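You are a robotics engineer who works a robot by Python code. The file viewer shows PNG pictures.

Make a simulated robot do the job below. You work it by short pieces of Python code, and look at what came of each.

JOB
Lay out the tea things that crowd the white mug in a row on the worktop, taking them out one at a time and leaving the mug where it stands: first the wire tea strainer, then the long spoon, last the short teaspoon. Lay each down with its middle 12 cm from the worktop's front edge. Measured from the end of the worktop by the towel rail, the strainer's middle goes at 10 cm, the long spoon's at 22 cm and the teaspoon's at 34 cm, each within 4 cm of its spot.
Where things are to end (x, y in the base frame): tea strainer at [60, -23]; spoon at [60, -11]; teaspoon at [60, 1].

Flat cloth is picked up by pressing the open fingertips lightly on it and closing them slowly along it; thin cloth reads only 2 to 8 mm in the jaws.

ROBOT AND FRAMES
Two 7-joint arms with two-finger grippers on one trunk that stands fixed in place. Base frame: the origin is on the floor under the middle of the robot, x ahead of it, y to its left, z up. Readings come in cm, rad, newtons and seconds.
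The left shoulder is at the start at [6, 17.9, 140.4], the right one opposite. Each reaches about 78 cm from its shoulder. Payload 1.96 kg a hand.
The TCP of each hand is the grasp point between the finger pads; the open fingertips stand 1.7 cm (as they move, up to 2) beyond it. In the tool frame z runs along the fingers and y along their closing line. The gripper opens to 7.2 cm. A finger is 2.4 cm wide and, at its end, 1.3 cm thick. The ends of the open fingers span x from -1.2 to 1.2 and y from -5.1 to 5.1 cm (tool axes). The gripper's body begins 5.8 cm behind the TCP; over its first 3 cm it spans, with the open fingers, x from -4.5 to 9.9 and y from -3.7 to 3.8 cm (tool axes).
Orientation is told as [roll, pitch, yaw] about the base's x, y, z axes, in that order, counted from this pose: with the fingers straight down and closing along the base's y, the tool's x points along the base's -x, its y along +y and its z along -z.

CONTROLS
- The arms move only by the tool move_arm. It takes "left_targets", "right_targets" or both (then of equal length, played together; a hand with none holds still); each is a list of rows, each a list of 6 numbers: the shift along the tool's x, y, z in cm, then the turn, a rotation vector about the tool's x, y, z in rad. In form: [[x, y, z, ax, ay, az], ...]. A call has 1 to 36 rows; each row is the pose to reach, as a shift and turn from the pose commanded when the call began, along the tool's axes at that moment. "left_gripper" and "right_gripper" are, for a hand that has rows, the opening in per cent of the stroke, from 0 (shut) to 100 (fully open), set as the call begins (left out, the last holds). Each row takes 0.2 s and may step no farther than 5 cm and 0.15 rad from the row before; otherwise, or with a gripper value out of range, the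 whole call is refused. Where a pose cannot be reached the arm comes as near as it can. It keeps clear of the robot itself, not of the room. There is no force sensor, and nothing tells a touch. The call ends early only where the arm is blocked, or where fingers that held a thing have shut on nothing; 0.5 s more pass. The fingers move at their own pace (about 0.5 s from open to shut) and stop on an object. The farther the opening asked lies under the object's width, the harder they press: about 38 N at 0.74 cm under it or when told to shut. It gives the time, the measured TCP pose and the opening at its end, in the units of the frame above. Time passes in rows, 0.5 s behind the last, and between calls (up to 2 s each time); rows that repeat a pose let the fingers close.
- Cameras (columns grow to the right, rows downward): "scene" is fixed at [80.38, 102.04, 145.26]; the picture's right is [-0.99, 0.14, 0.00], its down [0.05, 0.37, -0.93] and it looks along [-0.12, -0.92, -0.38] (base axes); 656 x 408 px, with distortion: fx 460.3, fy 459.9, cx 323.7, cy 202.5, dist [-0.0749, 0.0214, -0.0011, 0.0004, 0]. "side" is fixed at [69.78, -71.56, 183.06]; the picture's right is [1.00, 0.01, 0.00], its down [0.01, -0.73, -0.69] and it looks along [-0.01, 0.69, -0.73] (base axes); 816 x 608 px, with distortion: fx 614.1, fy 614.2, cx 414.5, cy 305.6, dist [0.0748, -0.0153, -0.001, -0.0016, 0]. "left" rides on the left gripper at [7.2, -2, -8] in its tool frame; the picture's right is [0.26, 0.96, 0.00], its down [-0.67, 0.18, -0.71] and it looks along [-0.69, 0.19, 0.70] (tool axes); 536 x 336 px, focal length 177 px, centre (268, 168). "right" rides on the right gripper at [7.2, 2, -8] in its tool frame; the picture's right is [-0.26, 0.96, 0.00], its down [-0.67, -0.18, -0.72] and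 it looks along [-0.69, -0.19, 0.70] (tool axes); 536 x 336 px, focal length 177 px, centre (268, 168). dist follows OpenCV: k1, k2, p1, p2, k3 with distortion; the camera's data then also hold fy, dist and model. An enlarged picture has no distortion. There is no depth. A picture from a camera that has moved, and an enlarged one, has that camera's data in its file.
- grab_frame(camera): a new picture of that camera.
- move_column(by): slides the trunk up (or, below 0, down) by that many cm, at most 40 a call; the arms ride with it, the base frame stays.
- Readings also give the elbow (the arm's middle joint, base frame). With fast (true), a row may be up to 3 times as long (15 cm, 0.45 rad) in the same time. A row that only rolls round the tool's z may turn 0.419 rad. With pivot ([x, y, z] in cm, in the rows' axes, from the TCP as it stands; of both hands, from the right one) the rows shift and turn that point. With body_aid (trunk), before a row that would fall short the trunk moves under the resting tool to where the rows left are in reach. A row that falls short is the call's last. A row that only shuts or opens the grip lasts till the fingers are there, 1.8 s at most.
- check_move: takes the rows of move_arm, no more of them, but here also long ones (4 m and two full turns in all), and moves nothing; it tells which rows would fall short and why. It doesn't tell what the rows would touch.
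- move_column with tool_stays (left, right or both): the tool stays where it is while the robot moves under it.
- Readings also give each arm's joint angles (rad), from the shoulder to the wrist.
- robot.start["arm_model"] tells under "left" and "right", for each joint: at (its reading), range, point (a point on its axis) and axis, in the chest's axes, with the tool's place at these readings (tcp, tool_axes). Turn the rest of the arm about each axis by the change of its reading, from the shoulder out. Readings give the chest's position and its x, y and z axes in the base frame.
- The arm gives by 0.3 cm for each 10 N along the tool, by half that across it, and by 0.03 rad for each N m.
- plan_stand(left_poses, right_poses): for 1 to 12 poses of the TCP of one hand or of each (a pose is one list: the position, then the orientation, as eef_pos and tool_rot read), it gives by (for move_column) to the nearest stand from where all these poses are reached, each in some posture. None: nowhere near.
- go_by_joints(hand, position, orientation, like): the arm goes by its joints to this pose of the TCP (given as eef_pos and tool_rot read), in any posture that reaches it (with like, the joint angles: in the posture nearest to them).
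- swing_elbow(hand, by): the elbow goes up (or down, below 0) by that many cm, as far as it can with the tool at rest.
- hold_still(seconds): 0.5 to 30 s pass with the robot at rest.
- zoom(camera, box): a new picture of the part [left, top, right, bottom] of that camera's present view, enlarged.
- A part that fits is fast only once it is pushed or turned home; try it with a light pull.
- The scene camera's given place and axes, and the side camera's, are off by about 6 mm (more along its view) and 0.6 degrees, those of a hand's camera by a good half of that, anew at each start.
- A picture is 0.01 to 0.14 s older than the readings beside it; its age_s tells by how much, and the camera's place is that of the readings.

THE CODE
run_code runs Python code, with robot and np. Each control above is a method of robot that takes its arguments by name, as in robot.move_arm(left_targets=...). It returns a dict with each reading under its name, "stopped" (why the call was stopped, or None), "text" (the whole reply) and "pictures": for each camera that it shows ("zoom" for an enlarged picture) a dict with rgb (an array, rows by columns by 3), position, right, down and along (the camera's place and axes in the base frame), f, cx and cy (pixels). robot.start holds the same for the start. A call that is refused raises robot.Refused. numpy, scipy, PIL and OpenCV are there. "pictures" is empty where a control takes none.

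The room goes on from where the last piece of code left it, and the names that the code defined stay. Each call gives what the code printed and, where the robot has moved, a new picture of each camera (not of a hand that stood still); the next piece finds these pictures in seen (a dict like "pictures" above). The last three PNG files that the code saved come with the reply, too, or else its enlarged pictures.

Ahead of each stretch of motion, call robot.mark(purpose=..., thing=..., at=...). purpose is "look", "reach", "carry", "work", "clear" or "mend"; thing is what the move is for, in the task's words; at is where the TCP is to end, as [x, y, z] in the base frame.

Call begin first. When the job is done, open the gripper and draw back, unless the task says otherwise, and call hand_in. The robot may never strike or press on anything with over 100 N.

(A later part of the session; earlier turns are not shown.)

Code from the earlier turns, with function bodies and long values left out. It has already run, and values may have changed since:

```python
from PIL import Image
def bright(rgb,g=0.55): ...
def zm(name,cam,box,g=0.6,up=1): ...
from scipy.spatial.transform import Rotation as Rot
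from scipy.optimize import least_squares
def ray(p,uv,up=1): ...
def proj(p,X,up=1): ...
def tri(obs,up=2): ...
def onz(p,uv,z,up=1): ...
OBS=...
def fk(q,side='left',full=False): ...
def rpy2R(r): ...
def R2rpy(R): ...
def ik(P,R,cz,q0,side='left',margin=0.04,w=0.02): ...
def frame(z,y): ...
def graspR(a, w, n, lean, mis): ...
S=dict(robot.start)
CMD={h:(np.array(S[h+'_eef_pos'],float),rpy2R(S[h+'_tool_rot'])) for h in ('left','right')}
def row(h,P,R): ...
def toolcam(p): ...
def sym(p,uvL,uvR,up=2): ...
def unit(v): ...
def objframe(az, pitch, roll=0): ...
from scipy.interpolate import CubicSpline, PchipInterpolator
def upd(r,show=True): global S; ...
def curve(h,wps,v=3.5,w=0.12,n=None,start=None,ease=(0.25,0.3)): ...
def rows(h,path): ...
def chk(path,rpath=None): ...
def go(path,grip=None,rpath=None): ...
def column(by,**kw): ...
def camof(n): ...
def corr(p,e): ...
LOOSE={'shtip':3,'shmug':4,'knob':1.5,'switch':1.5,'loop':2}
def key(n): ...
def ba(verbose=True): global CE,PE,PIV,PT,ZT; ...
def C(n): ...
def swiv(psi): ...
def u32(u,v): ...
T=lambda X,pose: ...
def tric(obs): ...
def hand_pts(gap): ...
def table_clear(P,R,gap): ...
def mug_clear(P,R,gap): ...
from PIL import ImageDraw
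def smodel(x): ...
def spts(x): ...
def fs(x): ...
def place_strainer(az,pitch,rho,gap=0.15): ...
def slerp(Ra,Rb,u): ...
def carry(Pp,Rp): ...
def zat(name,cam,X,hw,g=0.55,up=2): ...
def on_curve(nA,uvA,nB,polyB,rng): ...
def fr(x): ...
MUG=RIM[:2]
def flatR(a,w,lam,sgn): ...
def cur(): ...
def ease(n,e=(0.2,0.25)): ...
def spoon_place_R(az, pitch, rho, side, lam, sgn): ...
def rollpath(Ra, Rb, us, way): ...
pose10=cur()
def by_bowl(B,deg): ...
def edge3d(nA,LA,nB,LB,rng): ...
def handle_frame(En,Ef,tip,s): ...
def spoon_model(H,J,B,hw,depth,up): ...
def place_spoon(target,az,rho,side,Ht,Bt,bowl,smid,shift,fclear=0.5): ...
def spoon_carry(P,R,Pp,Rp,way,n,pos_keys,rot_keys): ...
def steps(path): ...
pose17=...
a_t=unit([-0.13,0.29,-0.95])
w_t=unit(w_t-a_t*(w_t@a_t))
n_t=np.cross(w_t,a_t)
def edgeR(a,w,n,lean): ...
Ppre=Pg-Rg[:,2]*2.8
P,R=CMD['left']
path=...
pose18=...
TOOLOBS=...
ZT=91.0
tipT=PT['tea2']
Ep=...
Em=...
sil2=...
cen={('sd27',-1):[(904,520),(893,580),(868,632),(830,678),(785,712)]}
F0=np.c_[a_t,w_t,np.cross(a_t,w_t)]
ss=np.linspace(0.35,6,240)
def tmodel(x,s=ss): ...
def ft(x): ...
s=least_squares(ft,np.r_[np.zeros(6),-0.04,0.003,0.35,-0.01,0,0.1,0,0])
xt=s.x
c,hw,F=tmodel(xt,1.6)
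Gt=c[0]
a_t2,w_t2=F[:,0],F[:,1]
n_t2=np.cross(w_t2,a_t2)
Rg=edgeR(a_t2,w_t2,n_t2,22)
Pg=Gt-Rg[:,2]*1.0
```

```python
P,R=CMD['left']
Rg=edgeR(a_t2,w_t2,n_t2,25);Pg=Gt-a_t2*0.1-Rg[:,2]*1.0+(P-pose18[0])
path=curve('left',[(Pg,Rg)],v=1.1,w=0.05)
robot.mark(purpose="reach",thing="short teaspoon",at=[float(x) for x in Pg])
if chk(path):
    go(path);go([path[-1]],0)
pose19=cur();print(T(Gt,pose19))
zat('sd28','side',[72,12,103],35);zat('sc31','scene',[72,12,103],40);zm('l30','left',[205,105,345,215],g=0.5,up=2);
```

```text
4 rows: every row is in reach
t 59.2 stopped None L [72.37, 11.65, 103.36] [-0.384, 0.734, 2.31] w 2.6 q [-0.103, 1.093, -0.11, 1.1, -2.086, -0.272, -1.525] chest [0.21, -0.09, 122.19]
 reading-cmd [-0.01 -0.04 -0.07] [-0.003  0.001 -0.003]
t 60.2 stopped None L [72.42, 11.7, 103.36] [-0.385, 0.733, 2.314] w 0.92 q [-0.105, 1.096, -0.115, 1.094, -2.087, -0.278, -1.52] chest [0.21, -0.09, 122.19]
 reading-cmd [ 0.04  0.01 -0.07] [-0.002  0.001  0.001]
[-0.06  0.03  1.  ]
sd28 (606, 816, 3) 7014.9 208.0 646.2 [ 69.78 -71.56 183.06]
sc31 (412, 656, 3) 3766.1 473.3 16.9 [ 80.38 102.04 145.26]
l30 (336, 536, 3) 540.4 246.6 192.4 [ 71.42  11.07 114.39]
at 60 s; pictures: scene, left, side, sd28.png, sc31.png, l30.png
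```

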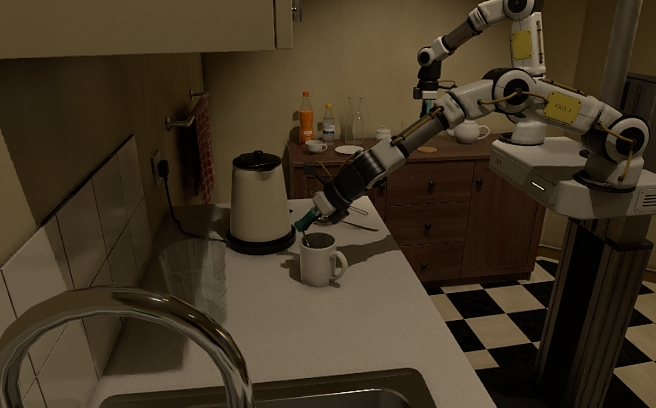

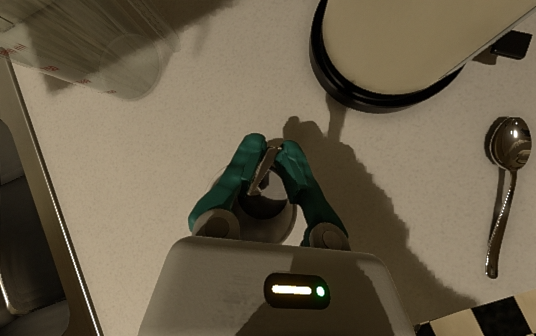

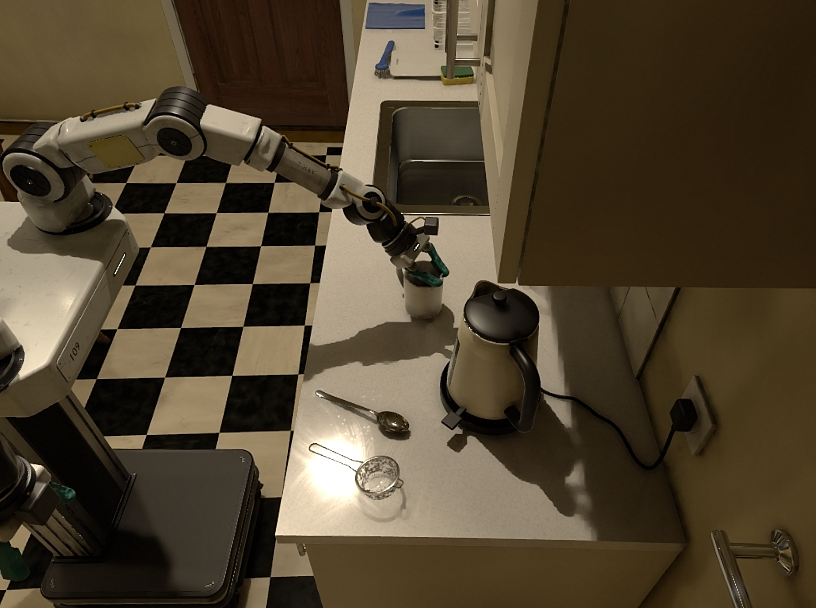

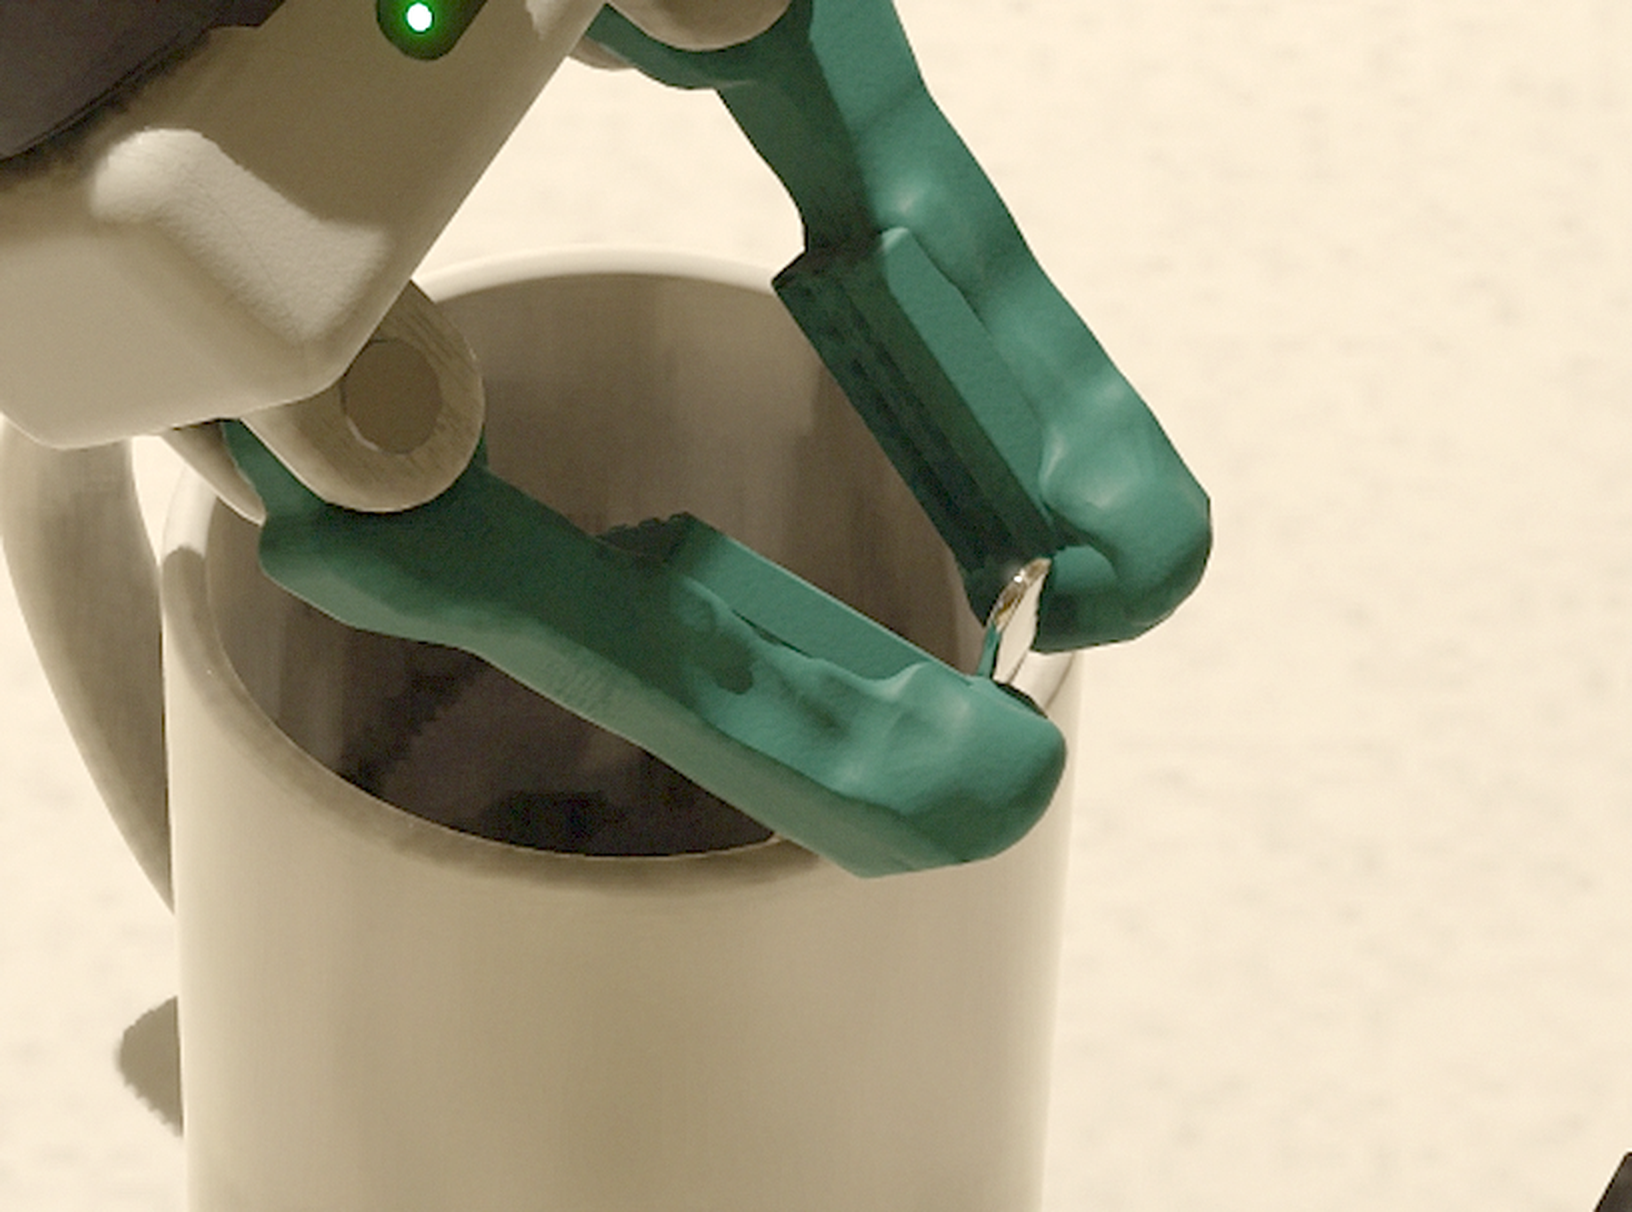

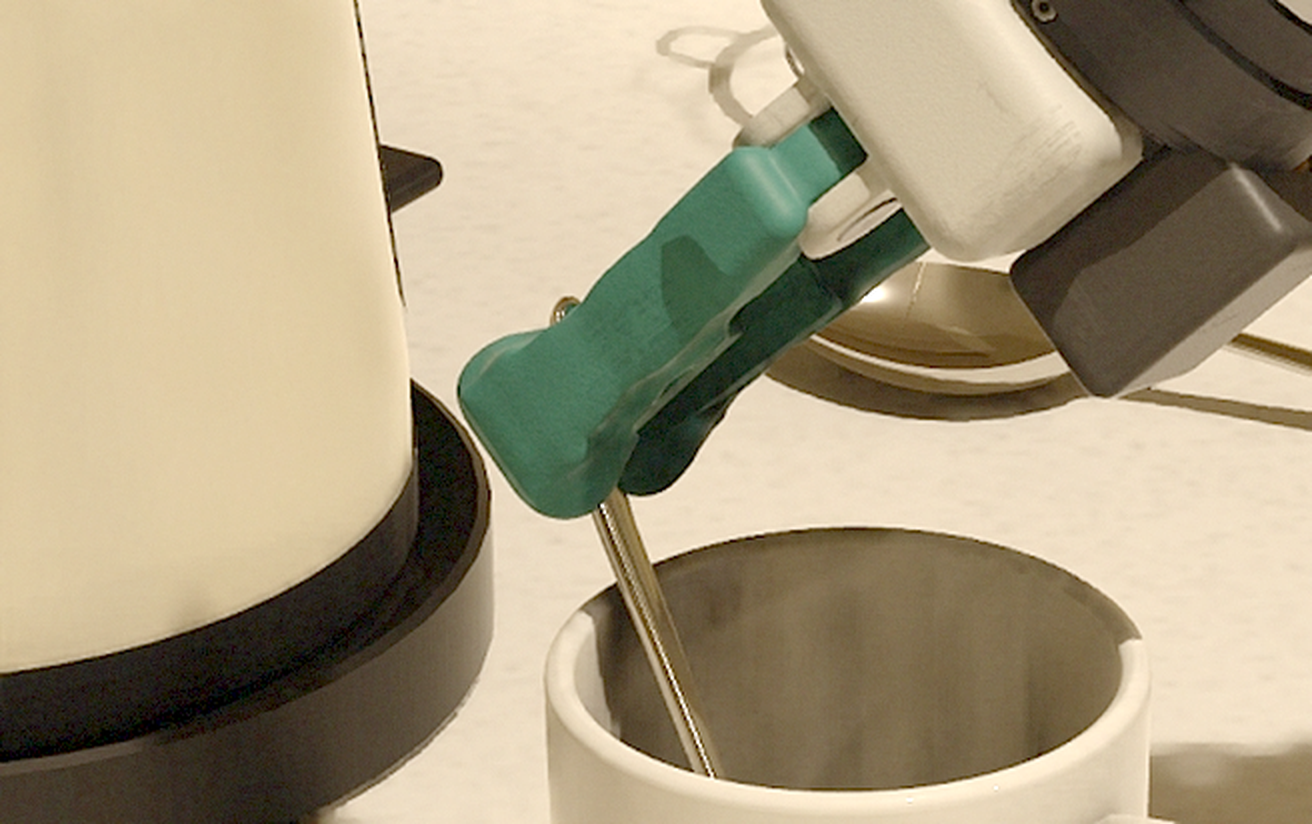

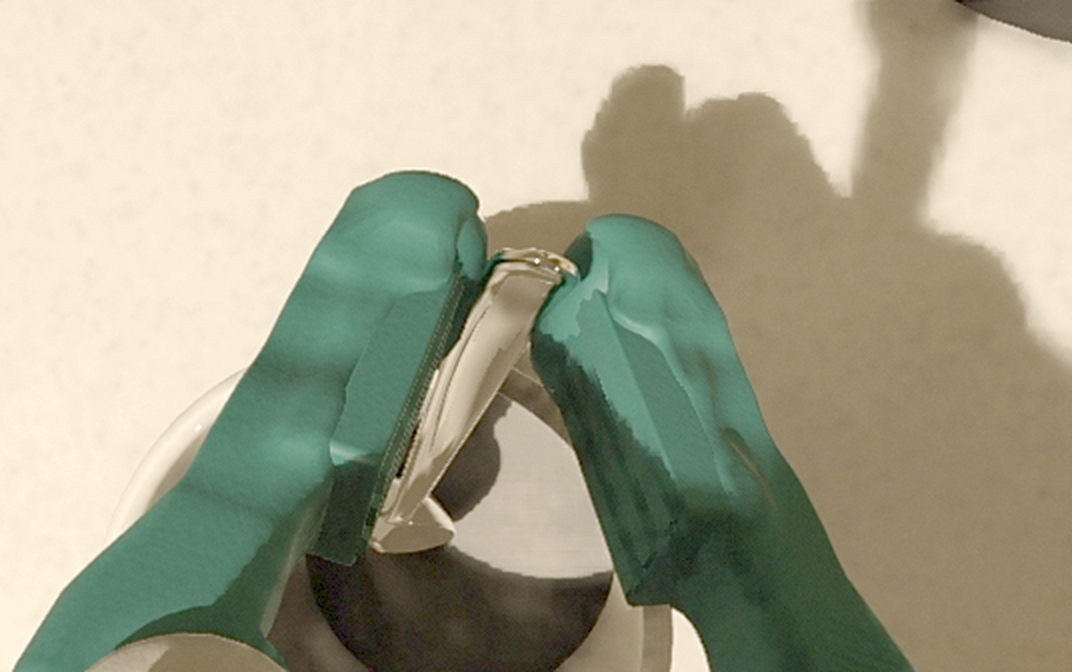

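```python
P,R=CMD['left']
path=curve('left',[(P+[-0.8,-0.6,3.0],R),(P+[-1.5,-0.8,7.5],R),(P+[-2.3,-1.0,11.3],R)],v=1.6)
robot.mark(purpose="carry",thing="short teaspoon",at=[55.0,3.8,93.0])
if chk(path): go(path)
pose20=cur()
zat('sd29','side',[70,13,108],50);zat('sc32','scene',[70,13,108],65);zm('l31','left',[205,105,345,215],g=0.5,up=2);
```

```text
10 rows: every row is in reach
t 62.6 stopped None L [69.94, 10.76, 114.77] [-0.385, 0.735, 2.314] w 0.92 q [-0.267, 0.805, -0.325, 1.271, -2.185, -0.417, -1.304] chest [0.19, -0.1, 122.19]
 reading-cmd [-0.14  0.07  0.04] [-0.003 -0.     0.001]
sd29 (606, 816, 3) 5013.5 354.7 739.4 [ 69.78 -71.56 183.06]
sc32 (412, 656, 3) 2316.4 372.0 190.4 [ 80.38 102.04 145.26]
l31 (336, 536, 3) 540.4 246.6 192.4 [ 69.01   9.99 125.67]
at 63 s; pictures: scene, left, side, sd29.png, sc32.png, l31.png
```

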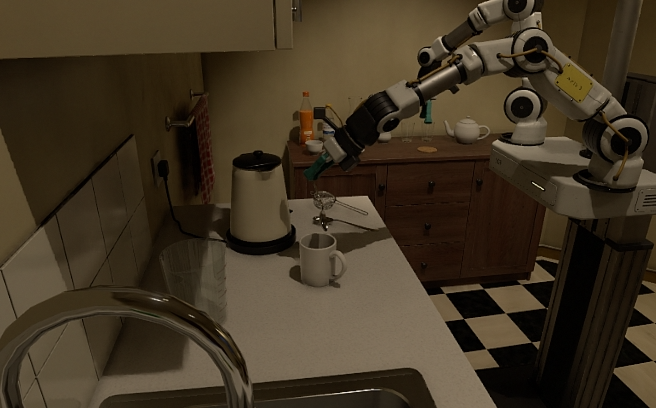

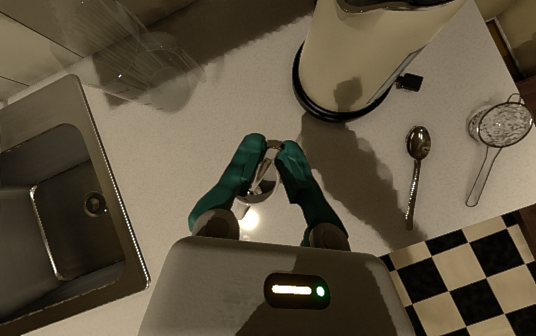

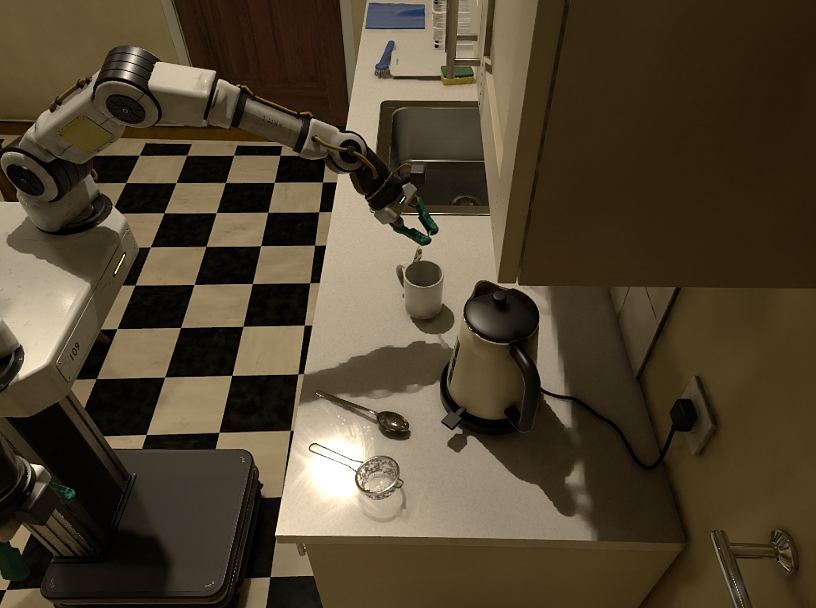

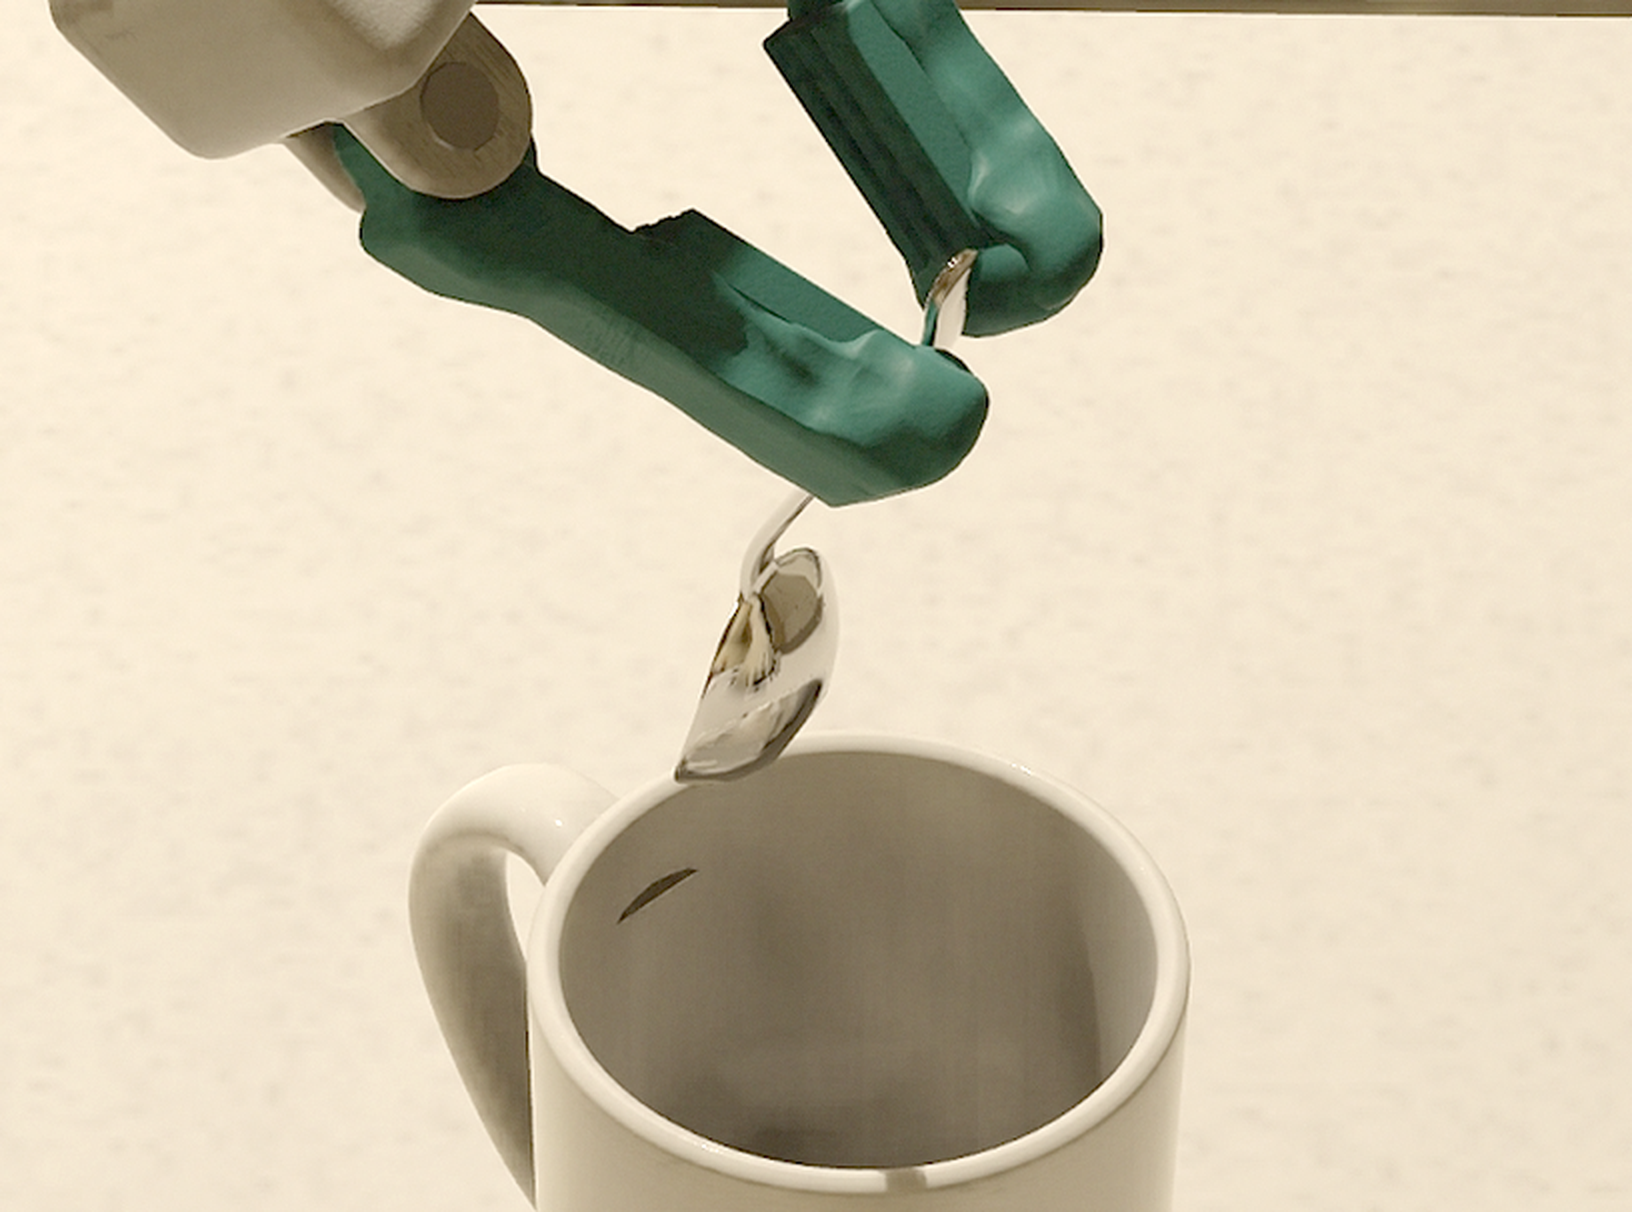

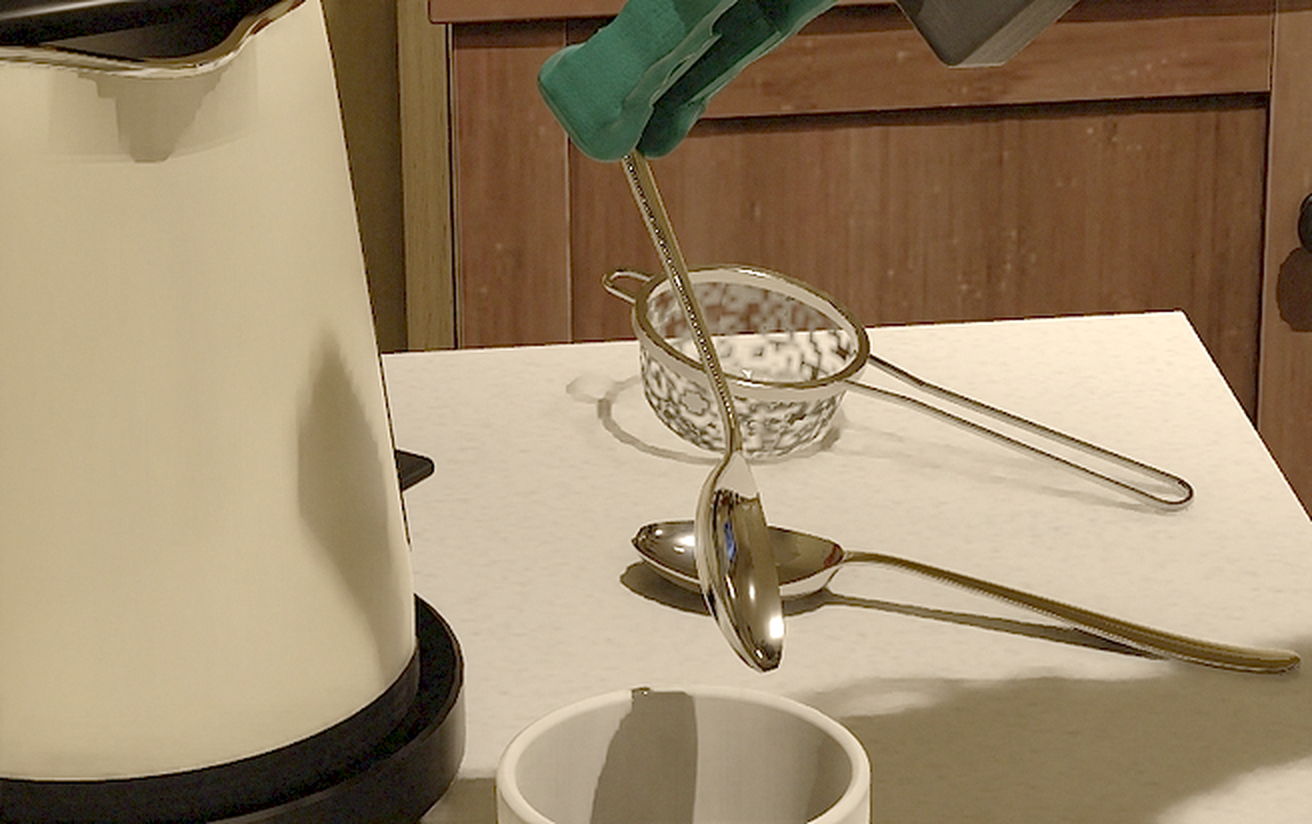

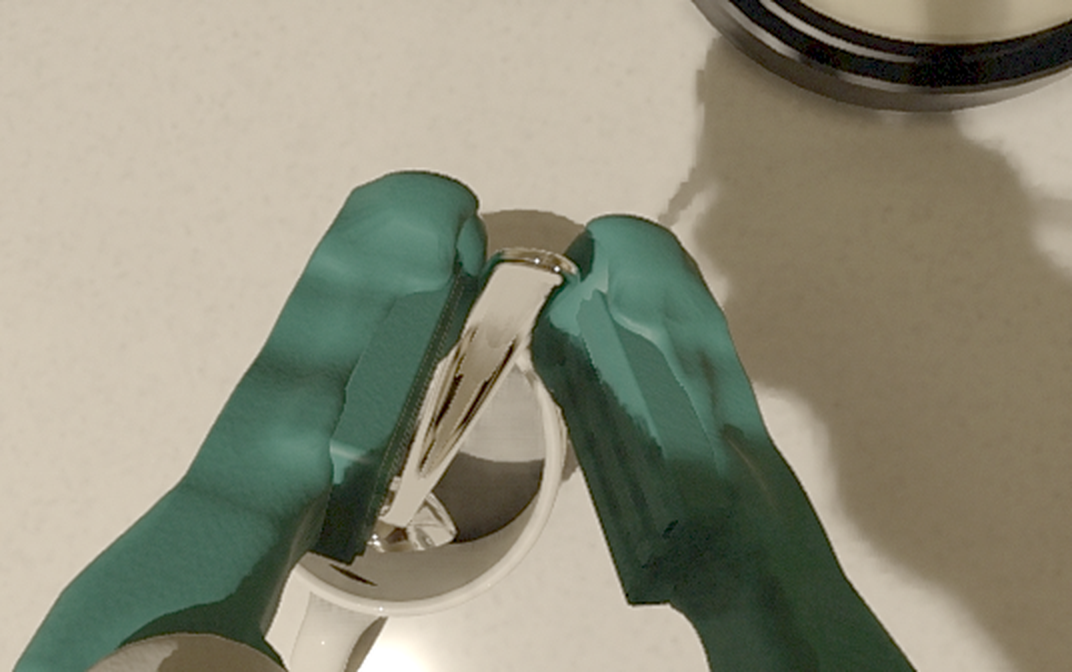

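```python
Hw,e1=tric({'sd29':(956,262),'l31':(535,256)});Jw,e2=tric({'sd29':(760,588),'sc32':(735,456),'l31':(400,518)});Bw,e3=tric({'sc32':(768,668),'sd29':(735,690)})
print(e1,e2,e3);Ht,Jt,Bt=[T(x,pose20) for x in (Hw,Jw,Bw)];print(Ht,Jt,Bt)
# the bowl's tip lies in the hand's mid plane: intersect the scene ray with it
def onmid(n,uv,pose,y=0):
    o,d=ray(C(n),uv,2);o=pose[1].T@(o-pose[0]);d=pose[1].T@d;return o+d*(y-o[1])/d[1]
Bt=onmid('sc32',(768,668),pose20,Jt[1]);print(Bt,np.linalg.norm(Bt-Ht))
ab=unit(Bt-Jt);dn=np.cross(ab,[0,1,0]);dn*=np.sign(dn[2]);c=(Jt+Bt)/2;L=np.linalg.norm(Bt-Jt)/2
bowl=np.array([c+f*(L*np.cos(t)*ab+1.4*np.sin(t)*np.array([0,1,0]))+dn*0.75*(1-f*f) for f in (1,.8,.55,.3,0) for t in np.linspace(0,2*np.pi,24)])
for n in ('sd29','sc32'):
    im=Image.open(n+'.png').convert('RGB');d=ImageDraw.Draw(im)
    uv=proj(C(n),pose20[0]+bowl@pose20[1].T,2)
    for u,v in uv: d.ellipse([u-1.5,v-1.5,u+1.5,v+1.5],fill='red')
    u,v=uv.mean(0);im.crop((u-200,v-200,u+200,v+200)).save('o_'+n+'.png')
at=unit((Bt-Ht)*[1,0,1]);Mt=np.c_[at,[0,1,0],np.cross(at,[0,1,0])];best=None;hp=hand_pts(0.92)
for pitch in np.linspace(-15,8,93):
    a,w,n=objframe(152,pitch);Rr=np.c_[a,w,n]@Mt.T
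    zf=min((hp[k]@Rr.T)[:,2].min() for k in('f-','f+'));zb=(bowl@Rr.T)[:,2].min();err=abs((zf-0.15)-(zb-0.15))
    if best is None or err<best[0]: best=(err,Rr,zf,pitch)
_,Rp,zf,pitch=best;Pp=np.array([60,1,0.])-Rp@(Ht+at*7.6);Pp[2]=ZT+0.2-zf
print(Pp,pitch,Rp[:,2],table_clear(Pp,Rp,0.92),table_clear(Pp,Rp,2.6))
P,R=CMD['left']
for way in (-1,1):
    path=spoon_carry(P,R,Pp,Rp,way,32,[(0,P),(0.3,[60.5,6.5,111.5]),(0.62,[55.8,4.5,102]),(0.9,Pp+[0,0,2.2]),(1,Pp)],[(0,0),(0.5,0.52),(0.9,0.945),(1,1)])
    print(way,steps(path));chk(path)
    if way==-1:
      for p,r in path[::2]:
        W=p+bowl@r.T;print(W.mean(0).round(1),(W[:,2].min()-ZT).round(1),(np.linalg.norm(W[:,:2]-MUG,axis=1).min()-4).round(1),min(table_clear(p,r,.9).values()),min(mug_clear(p,r,.9).values()))
```

```text
[0.01, 0.01] [0.09, 0.02, 0.08] [0.06, 0.06]
[ 1.25 -0.02  0.41] [-7.47  0.1   3.64] [-11.47  -0.65   5.54]
[-11.39912294   0.1          5.80778897] 13.753211876372019
[54.23968703  4.08546414 93.34419814] -4.0 [ 0.28905469 -0.1536931  -0.94489461] {'palm': 7.1, 'box': 8.5, 'flange': 9.1, 'wrist': 13.1, 'cam': 7.0, 'f-': 0.2, 'f+': 0.2} {'palm': 7.1, 'box': 8.5, 'flange': 9.1, 'wrist': 13.1, 'cam': 7.0, 'f-': 0.1, 'f+': 0.1}
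swing 0.48861826917703455 twist -3.3609760066912258
-1 (np.float64(1.46), 0.152)
32 rows: left hand would fall short: row 26, 27, 28, 29, 30, 31, 32 (row 26: joint 5, 7 at its end (1 is at the shoulder); short by 0.2 cm and 1.134 rad; another posture of the arm reaches the last pose; with body_aid the robot looks for a place from which the rows are in reach)
[ 68.4  14.3 104.9] 12.0 -2.9 21.3 11.5
[ 66.2  12.6 104.5] 11.6 -0.3 21.2 11.6
[ 62.7   9.7 104. ] 11.0 4.1 20.9 11.2
[ 59.4   6.3 103.4] 10.6 8.7 19.8 11.1
[ 57.    3.1 103.1] 10.4 12.4 18.6 11.4
[ 55.7   0.3 102.9] 10.3 15.2 17.2 11.2
[ 55.2  -2.  102. ] 9.8 17.2 15.2 11.0
[ 55.3  -3.9 100.8] 8.8 18.4 12.7 11.2
[56.2 -5.1 99.6] 7.9 18.9 10.3 11.1
[57.7 -5.5 98.6] 7.1 18.4 8.0 11.4
[59.5 -5.1 97.6] 6.2 17.2 6.2 12.1
[61.  -4.  96.3] 5.0 15.6 4.6 12.8
[62.2 -2.7 94.7] 3.4 14.0 3.0 12.3
[62.9 -1.7 93.3] 2.0 12.8 1.8 11.9
[63.3 -1.1 92.3] 1.0 12.1 0.9 11.8
[63.5 -0.8 91.7] 0.3 11.7 0.3 11.8
swing 0.48861826917703455 twist 2.9222093004883605
1 (np.float64(1.46), 0.133)
32 rows: left hand would fall short: row 22, 23, 24, 25, 26, 27, 28, 29, 30, 31, 32 (row 22: joint 5, 7 at its end (1 is at the shoulder); short by 0.5 cm and 0.07 rad; another posture of the arm reaches the last pose; with body_aid the robot looks for a place from which the rows are in reach)
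at 63 s; pictures: scene, side, o_sd29.png, o_sc32.png
```

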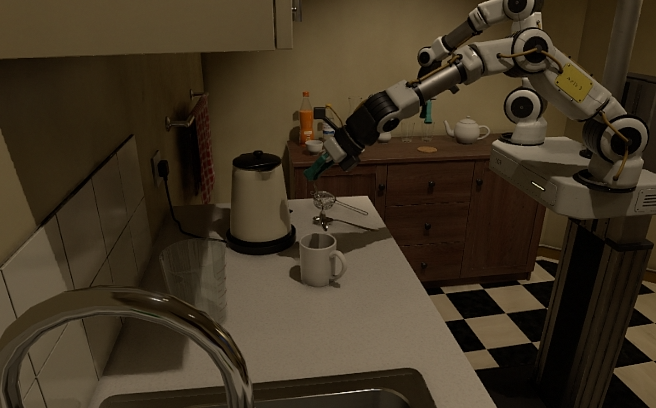

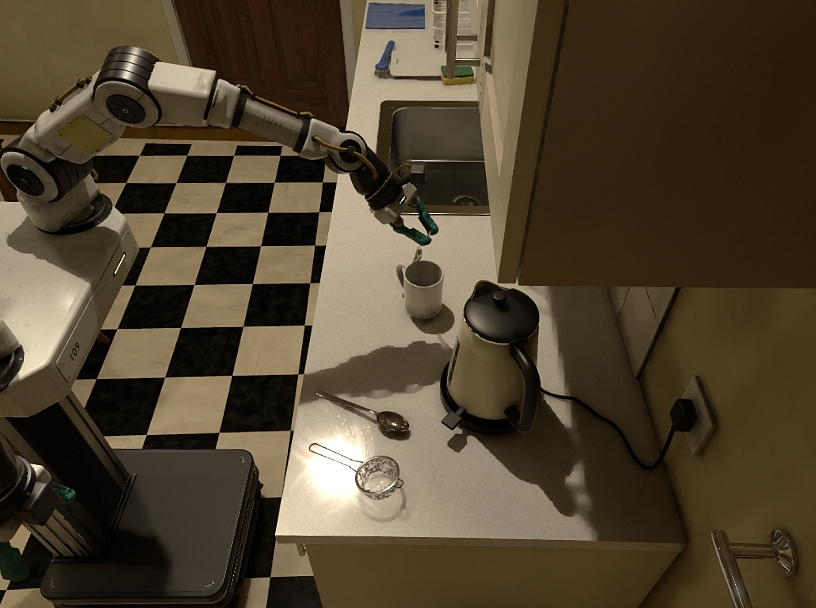

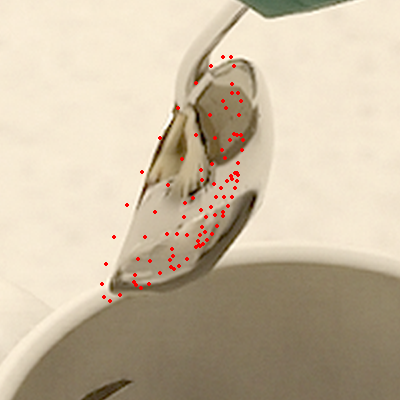

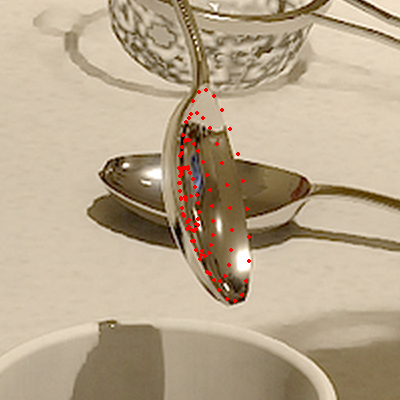

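```python
bowl=np.array([c+f*(L*np.cos(t)*ab+1.4*np.sin(t)*np.array([0,1,0]))+dn*(0.2+0.9*(1-f*f)) for f in (1,.8,.55,.3,0) for t in np.linspace(0,2*np.pi,24)])
best=None
for pitch in np.linspace(-15,8,93):
    a,w,n=objframe(152,pitch);Rr=np.c_[a,w,n]@Mt.T
    zf=min((hp[k]@Rr.T)[:,2].min() for k in('f-','f+'));zb=(bowl@Rr.T)[:,2].min();err=abs((zf-0.2)-(zb-0.25))
    if best is None or err<best[0]: best=(err,Rr,zf,pitch)
_,Rp,zf,pitch=best;Pp=np.array([60,1,0.])-Rp@(Ht+at*7.6);Pp[2]=ZT+0.3-zf
qa=np.array(S['left_joint angles']);qb,e=ik(Pp,Rp,122.2,np.array([-0.3,1.2,0,1.4,0,0.5,0]));print(qa,qb.round(2),e,Pp,pitch)
def jcarry(qb,n,k6=1.0):
    us=ease(n,(0.15,0.25));keys=[(0,P),(0.3,[61.5,7,110.5]),(0.62,[56,4.7,101.5]),(0.9,Pp+[0,0,2.2]),(1,Pp)]
    fp=PchipInterpolator([k for k,_ in keys],[v for _,v in keys]);fr=PchipInterpolator([0,0.5,0.9,1],[0,0.52,0.945,1])
    Ea=Rot.from_matrix(fk(qa)[1].T@R).as_rotvec();Eb=Rot.from_matrix(fk(qb)[1].T@Rp).as_rotvec();out=[]
    for u in us:
        v=float(fr(u));q=qa+(qb-qa)*v;q[5]=qa[5]+(qb[5]-qa[5])*v**k6
        out.append((fp(u),Rot.from_matrix(fk(q)[1]).as_matrix()@Rot.from_rotvec(Ea*(1-v)+Eb*v).as_matrix()))
    return out
for k6 in (1.0,1.5,2.2,3):
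    path=jcarry(qb,35,k6);print(k6,steps(path),[(int(np.degrees(np.arctan2(r[1,2],r[0,2]))),int(np.degrees(np.arcsin(r[2,2])))) for p,r in path[::4]]);chk(path)
```

```text
[-0.267  0.805 -0.325  1.271 -2.185 -0.417 -1.304] [-0.12  0.94  0.16  1.64 -0.09  0.21 -0.21] 1.8213977579020626e-05 [54.20231798  4.10533361 93.4612871 ] -2.0
1.0 (np.float64(1.28), 0.142) [(-16, -43), (-18, -40), (-17, -37), (-14, -38), (-11, -42), (-9, -49), (-12, -59), (-20, -66), (-26, -68)]
35 rows: left hand would fall short: row 28, 29, 30, 31, 32, 33, 34, 35 (row 28: joint 5, 7 at its end (1 is at the shoulder); short by 0.3 cm and 1.082 rad; another posture of the arm reaches the last pose; with body_aid the robot looks for a place from which the rows are in reach)
1.5 (np.float64(1.28), 0.144) [(-16, -43), (-21, -41), (-23, -38), (-21, -37), (-17, -39), (-13, -46), (-13, -57), (-20, -65), (-26, -68)]
35 rows: left hand would fall short: row 28, 29, 30, 31, 32, 33, 34, 35 (row 28: joint 5, 7 at its end (1 is at the shoulder); short by 0.3 cm and 1.082 rad; another posture of the arm reaches the last pose; with body_aid the robot looks for a place from which the rows are in reach)
2.2 (np.float64(1.28), 0.145) [(-16, -43), (-22, -41), (-26, -38), (-26, -35), (-22, -36), (-17, -42), (-15, -54), (-20, -64), (-26, -68)]
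35 rows: left hand would fall short: row 28, 29, 30, 31, 32, 33, 34, 35 (row 28: joint 5, 7 at its end (1 is at the shoulder); short by 0.2 cm and 1.1 rad; another posture of the arm reaches the last pose; with body_aid the robot looks for a place from which the rows are in reach)
3 (np.float64(1.28), 0.146) [(-16, -43), (-22, -41), (-27, -38), (-28, -35), (-25, -34), (-20, -39), (-17, -51), (-20, -63), (-26, -68)]
35 rows: left hand would fall short: row 28, 29, 30, 31, 32, 33, 34, 35 (row 28: joint 5, 7 at its end (1 is at the shoulder); short by 0.2 cm and 1.117 rad; another posture of the arm reaches the last pose; with body_aid the robot looks for a place from which the rows are in reach)
at 63 s; pictures: scene, side
```

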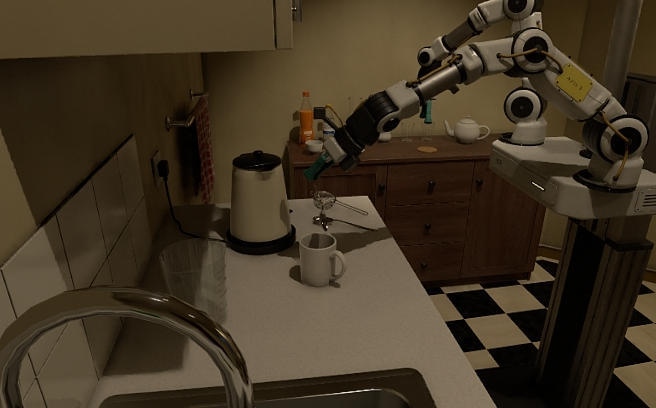

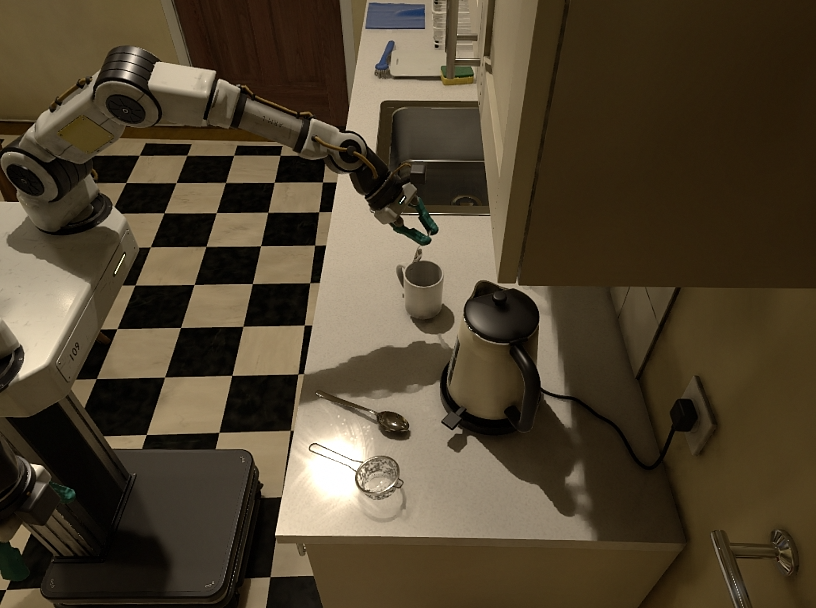

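```python
def dcarry(daz,de,peak,n=35,way=-1):
    us=ease(n,(0.13,0.22));keys=[(0,P),(0.3,[61.5,7,110.5]),(0.62,[56,4.7,101.5]),(0.9,Pp+[0,0,2.2]),(1,Pp)]
    fp=PchipInterpolator([k for k,_ in keys],[v for _,v in keys])
    vv=np.linspace(0,1,200);Rs,_,_=rollpath(R,Rp,vv,way);out=[]
    b=np.sin(np.pi*vv**(np.log(0.5)/np.log(peak)))
    for Ru,k in zip(Rs,b):
        z=Ru[:,2];left=unit(np.cross([0,0,1],z));upv=np.cross(z,left)
        out.append(Rot.from_rotvec(np.radians(daz)*k*upv-np.radians(de)*k*left).as_matrix()@Ru)
    RR=Rot.from_matrix(out);Lr=np.r_[0,np.cumsum((RR[:-1].inv()*RR[1:]).magnitude())]
    from scipy.spatial.transform import Slerp
    fr=PchipInterpolator([0,0.5,0.9,1],[0,0.52,0.935,1])
    return list(zip(fp(us),Slerp(Lr/Lr[-1],RR)(np.clip(fr(us),0,1)).as_matrix()))
for way in (-1,1):
  for daz,de,peak in ((10,0,.5),(20,0,.5),(20,0,.35),(30,0,.5),(15,15,.5),(25,15,.5),(25,25,.5),(25,25,.62),(-15,0,.5)):
    path=dcarry(daz,de,peak,way=way);t=robot.check_move(left_targets=rows('left',path))['text'];print(way,daz,de,peak,steps(path),t[:45],t[t.find('('):t.find('(')+100])
```

```text
-1 10 0 0.5 (np.float64(1.25), 0.128) left hand would fall short: row 29, 30, 31, 3 (row 29: the arm would meet the robot's body; short by 0.2 cm and 1.71 rad; another posture of the a
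-1 20 0 0.5 (np.float64(1.25), 0.129) left hand would fall short: row 29, 30, 31, 3 (row 29: the arm would meet the robot's body; short by 0.2 cm and 1.693 rad; another posture of the 
-1 20 0 0.35 (np.float64(1.25), 0.13) left hand would fall short: row 29, 30, 31, 3 (row 29: the arm would meet the robot's body; short by 0.2 cm and 1.71 rad; another posture of the a
-1 30 0 0.5 (np.float64(1.25), 0.131) left hand would fall short: row 29, 30, 31, 3 (row 29: the arm would meet the robot's body; short by 0.2 cm and 1.676 rad; another posture of the 
-1 15 15 0.5 (np.float64(1.25), 0.131) left hand would fall short: row 29, 30, 31, 3 (row 29: joint 5, 7 at its end (1 is at the shoulder); short by 0.3 cm and 1.082 rad; another postur
-1 25 15 0.5 (np.float64(1.25), 0.132) left hand would fall short: row 29, 30, 31, 3 (row 29: joint 5, 7 at its end (1 is at the shoulder); short by 0.3 cm and 1.047 rad; another postur
-1 25 25 0.5 (np.float64(1.25), 0.136) left hand would fall short: row 29, 30, 31, 3 (row 29: joint 5, 7 at its end (1 is at the shoulder); short by 0.3 cm and 1.047 rad; another postur
-1 25 25 0.62 (np.float64(1.25), 0.137) left hand would fall short: row 29, 30, 31, 3 (row 29: joint 5, 7 at its end (1 is at the shoulder); short by 0.3 cm and 0.995 rad; another postur
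-1 -15 0 0.5 (np.float64(1.25), 0.134) left hand would fall short: row 29, 30, 31, 3 (row 29: joint 5, 7 at its end (1 is at the shoulder); short by 0.3 cm and 1.239 rad; another postur
1 10 0 0.5 (np.float64(1.25), 0.115) left hand would fall short: row 26, 27, 28, 2 (row 26: joint 5, 7 at its end (1 is at the shoulder); short by 0.7 cm and 0.105 rad; another postur
1 20 0 0.5 (np.float64(1.25), 0.119) left hand would fall short: row 27, 28, 29, 3 (row 27: joint 5, 7 at its end (1 is at the shoulder); short by 0.9 cm and 0.14 rad; another posture
1 20 0 0.35 (np.float64(1.25), 0.121) left hand would fall short: row 26, 27, 28, 2 (row 26: joint 5, 7 at its end (1 is at the shoulder); short by 0.4 cm and 0.07 rad; another posture
1 30 0 0.5 (np.float64(1.25), 0.125) left hand would fall short: row 27, 28, 29, 3 (row 27: joint 5, 7 at its end (1 is at the shoulder); short by 0.6 cm and 0.087 rad; another postur
1 15 15 0.5 (np.float64(1.25), 0.118) left hand would fall short: row 26, 27, 28, 2 (row 26: joint 5, 7 at its end (1 is at the shoulder); short by 0.9 cm and 0.14 rad; another posture
1 25 15 0.5 (np.float64(1.25), 0.123) left hand would fall short: row 26, 27, 28, 2 (row 26: joint 5, 7 at its end (1 is at the shoulder); short by 0.3 cm and 0.052 rad; another postur
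1 25 25 0.5 (np.float64(1.25), 0.126) left hand would fall short: row 26, 27, 28, 2 (row 26: joint 5, 7 at its end (1 is at the shoulder); short by 0.6 cm and 0.105 rad; another postur
1 25 25 0.62 (np.float64(1.25), 0.126) left hand would fall short: row 26, 27, 28, 2 (row 26: joint 5, 7 at its end (1 is at the shoulder); short by 0.5 cm and 0.087 rad; another postur
1 -15 0 0.5 (np.float64(1.25), 0.112) left hand would fall short: row 22, 23, 24, 2 (row 22: joint 5, 7 at its end (1 is at the shoulder); short by 0.3 cm and 0.035 rad; another postur
at 63 s; pictures: scene, side
```

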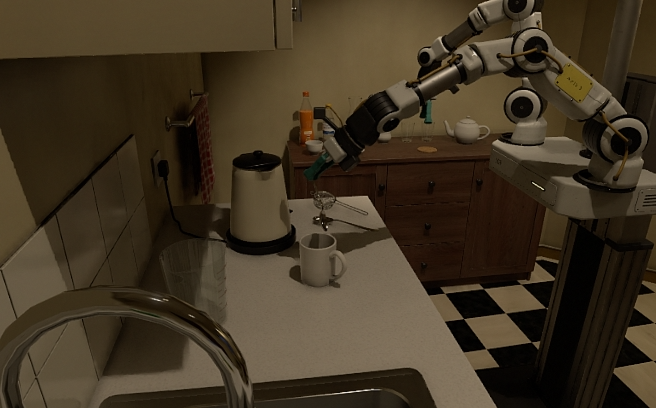

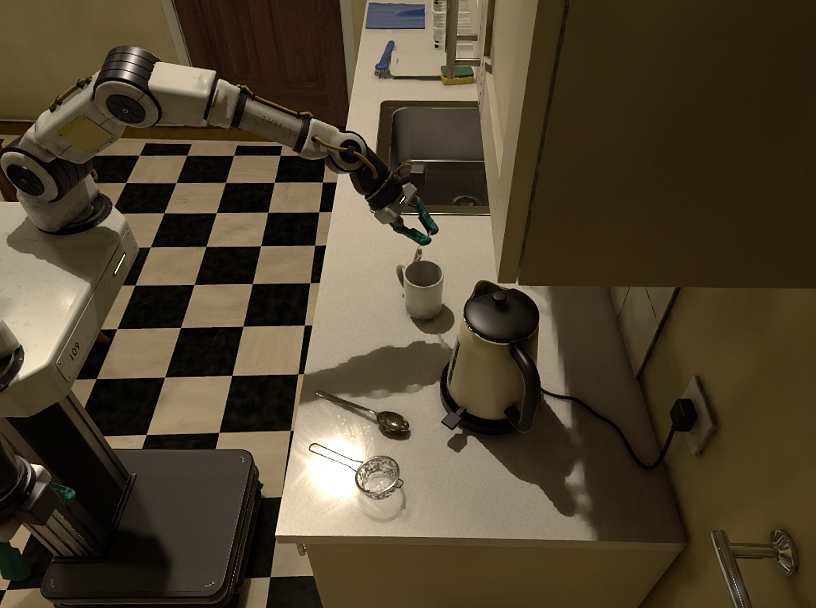

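```python
def rows(h,path):
    out=[];prev=np.zeros(3)
    for P_,R_ in path:
        r=np.array(row(h,P_,R_));v=r[3:];n=np.linalg.norm(v)
        if n>1e-6:
            alt=v*(1-2*np.pi/n)
            if np.linalg.norm(alt-prev)<np.linalg.norm(v-prev): v=alt
        prev=v;out.append([float(x) for x in np.r_[r[:3],v]])
    return out
for daz,de,peak in ((0,0,.5),(8,8,.5),(15,15,.5)):
    path=dcarry(daz,de,peak,n=33);rw=np.array(rows('left',path));print(daz,de,steps(path),np.linalg.norm(np.diff(rw[:,3:],axis=0),axis=1).max().round(3));chk(path)
path=jcarry(qb,35,1.0);rw=np.array(rows('left',path));print(steps(path),np.linalg.norm(np.diff(rw[:,3:],axis=0),axis=1).max().round(3));chk(path)
```

```text
0 0 (np.float64(1.33), 0.137) 0.138
33 rows: every row is in reach
8 8 (np.float64(1.33), 0.137) 0.137
33 rows: every row is in reach
15 15 (np.float64(1.33), 0.139) 0.141
33 rows: every row is in reach
(np.float64(1.28), 0.142) 0.144
35 rows: every row is in reach
at 63 s; pictures: scene, side
```

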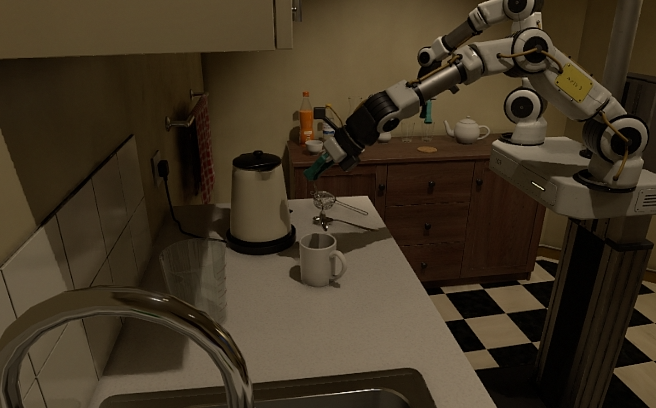

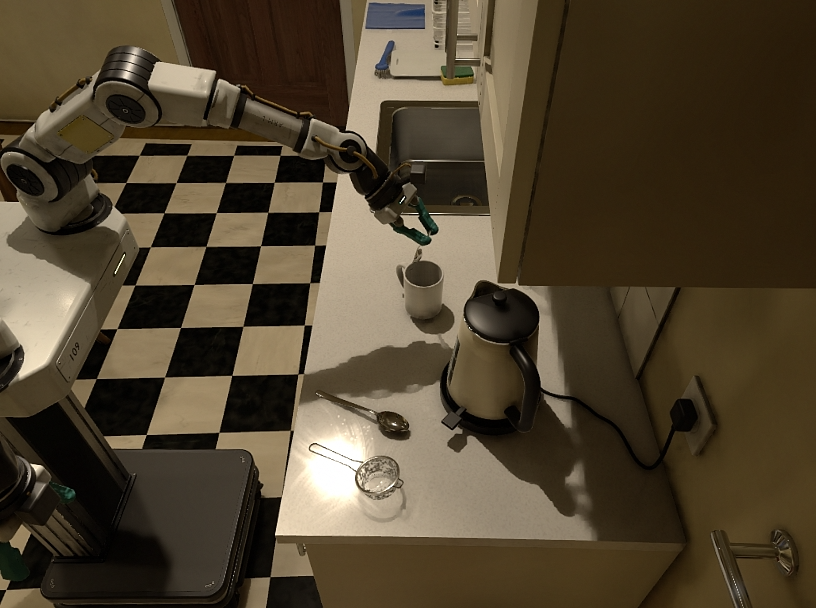

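```python
path=dcarry(8,8,.5,n=33);okc=True;out=[]
for p,r in path:
    W=p+bowl@r.T;dm=np.hypot(np.maximum(np.linalg.norm(W[:,:2]-MUG,axis=1)-4,0),np.maximum(W[:,2]-100.7,0)).min()
    out.append((round(float(W[:,2].min()-ZT),1),round(float(dm),1),round(float(W[:,1].min()),1)))
    okc&=dm>1.2 and W[:,2].min()>ZT+0.1 and min(table_clear(p,r,.9).values())>0.1 and min(mug_clear(p,r,.9).values())>2
print(out,okc)
robot.mark(purpose="carry",thing="short teaspoon",at=[float(x) for x in Pp])
if okc and chk(path):
    go(path);pose21=cur()
    zat('sd30','side',[59,1,93],70);zat('sc33','scene',[58,1,93],55);zm('l32','left',[180,80,380,225],g=0.5,up=2)
```

```text
[(11.8, 2.1, 13.0), (11.6, 1.9, 12.3), (11.2, 1.5, 11.4), (10.8, 2.1, 10.1), (10.2, 3.7, 8.6), (9.8, 5.4, 7.1), (9.4, 7.1, 5.5), (9.0, 8.7, 4.0), (8.7, 10.2, 2.4), (8.5, 11.6, 1.0), (8.3, 12.8, -0.4), (8.1, 13.9, -1.7), (7.8, 14.9, -3.0), (7.5, 15.8, -4.0), (7.2, 16.5, -5.0), (6.9, 17.0, -5.8), (6.7, 17.4, -6.4), (6.6, 17.6, -6.9), (6.5, 17.6, -7.2), (6.4, 17.4, -7.2), (6.2, 17.0, -7.1), (6.0, 16.6, -6.8), (5.6, 16.1, -6.4), (5.1, 15.4, -5.9), (4.5, 14.8, -5.3), (3.8, 14.1, -4.7), (3.1, 13.4, -4.1), (2.4, 12.9, -3.6), (1.8, 12.5, -3.2), (1.2, 12.1, -2.8), (0.8, 11.9, -2.6), (0.5, 11.7, -2.4), (0.4, 11.6, -2.3)] True
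33 rows: every row is in reach
t 69.5 stopped None L [54.02, 4.09, 93.39] [0.0, -0.366, -0.486] w 0.92 q [0.257, 1.075, 0.635, 1.651, -1.211, 0.401, 0.614] chest [0.11, -0.15, 122.47]
 reading-cmd [-0.18 -0.02 -0.07] [0.001 0.002 0.003]
sd30 (606, 816, 3) 3579.5 712.3 21.1 [ 69.78 -71.56 183.06]
sc33 (412, 656, 3) 2732.0 123.2 -18.3 [ 80.38 102.04 145.26]
l32 (336, 536, 3) 410.0 240.2 203.9 [44.76  6.87 98.21]
at 70 s; pictures: scene, left, side, sd30.png, sc33.png, l32.png
```

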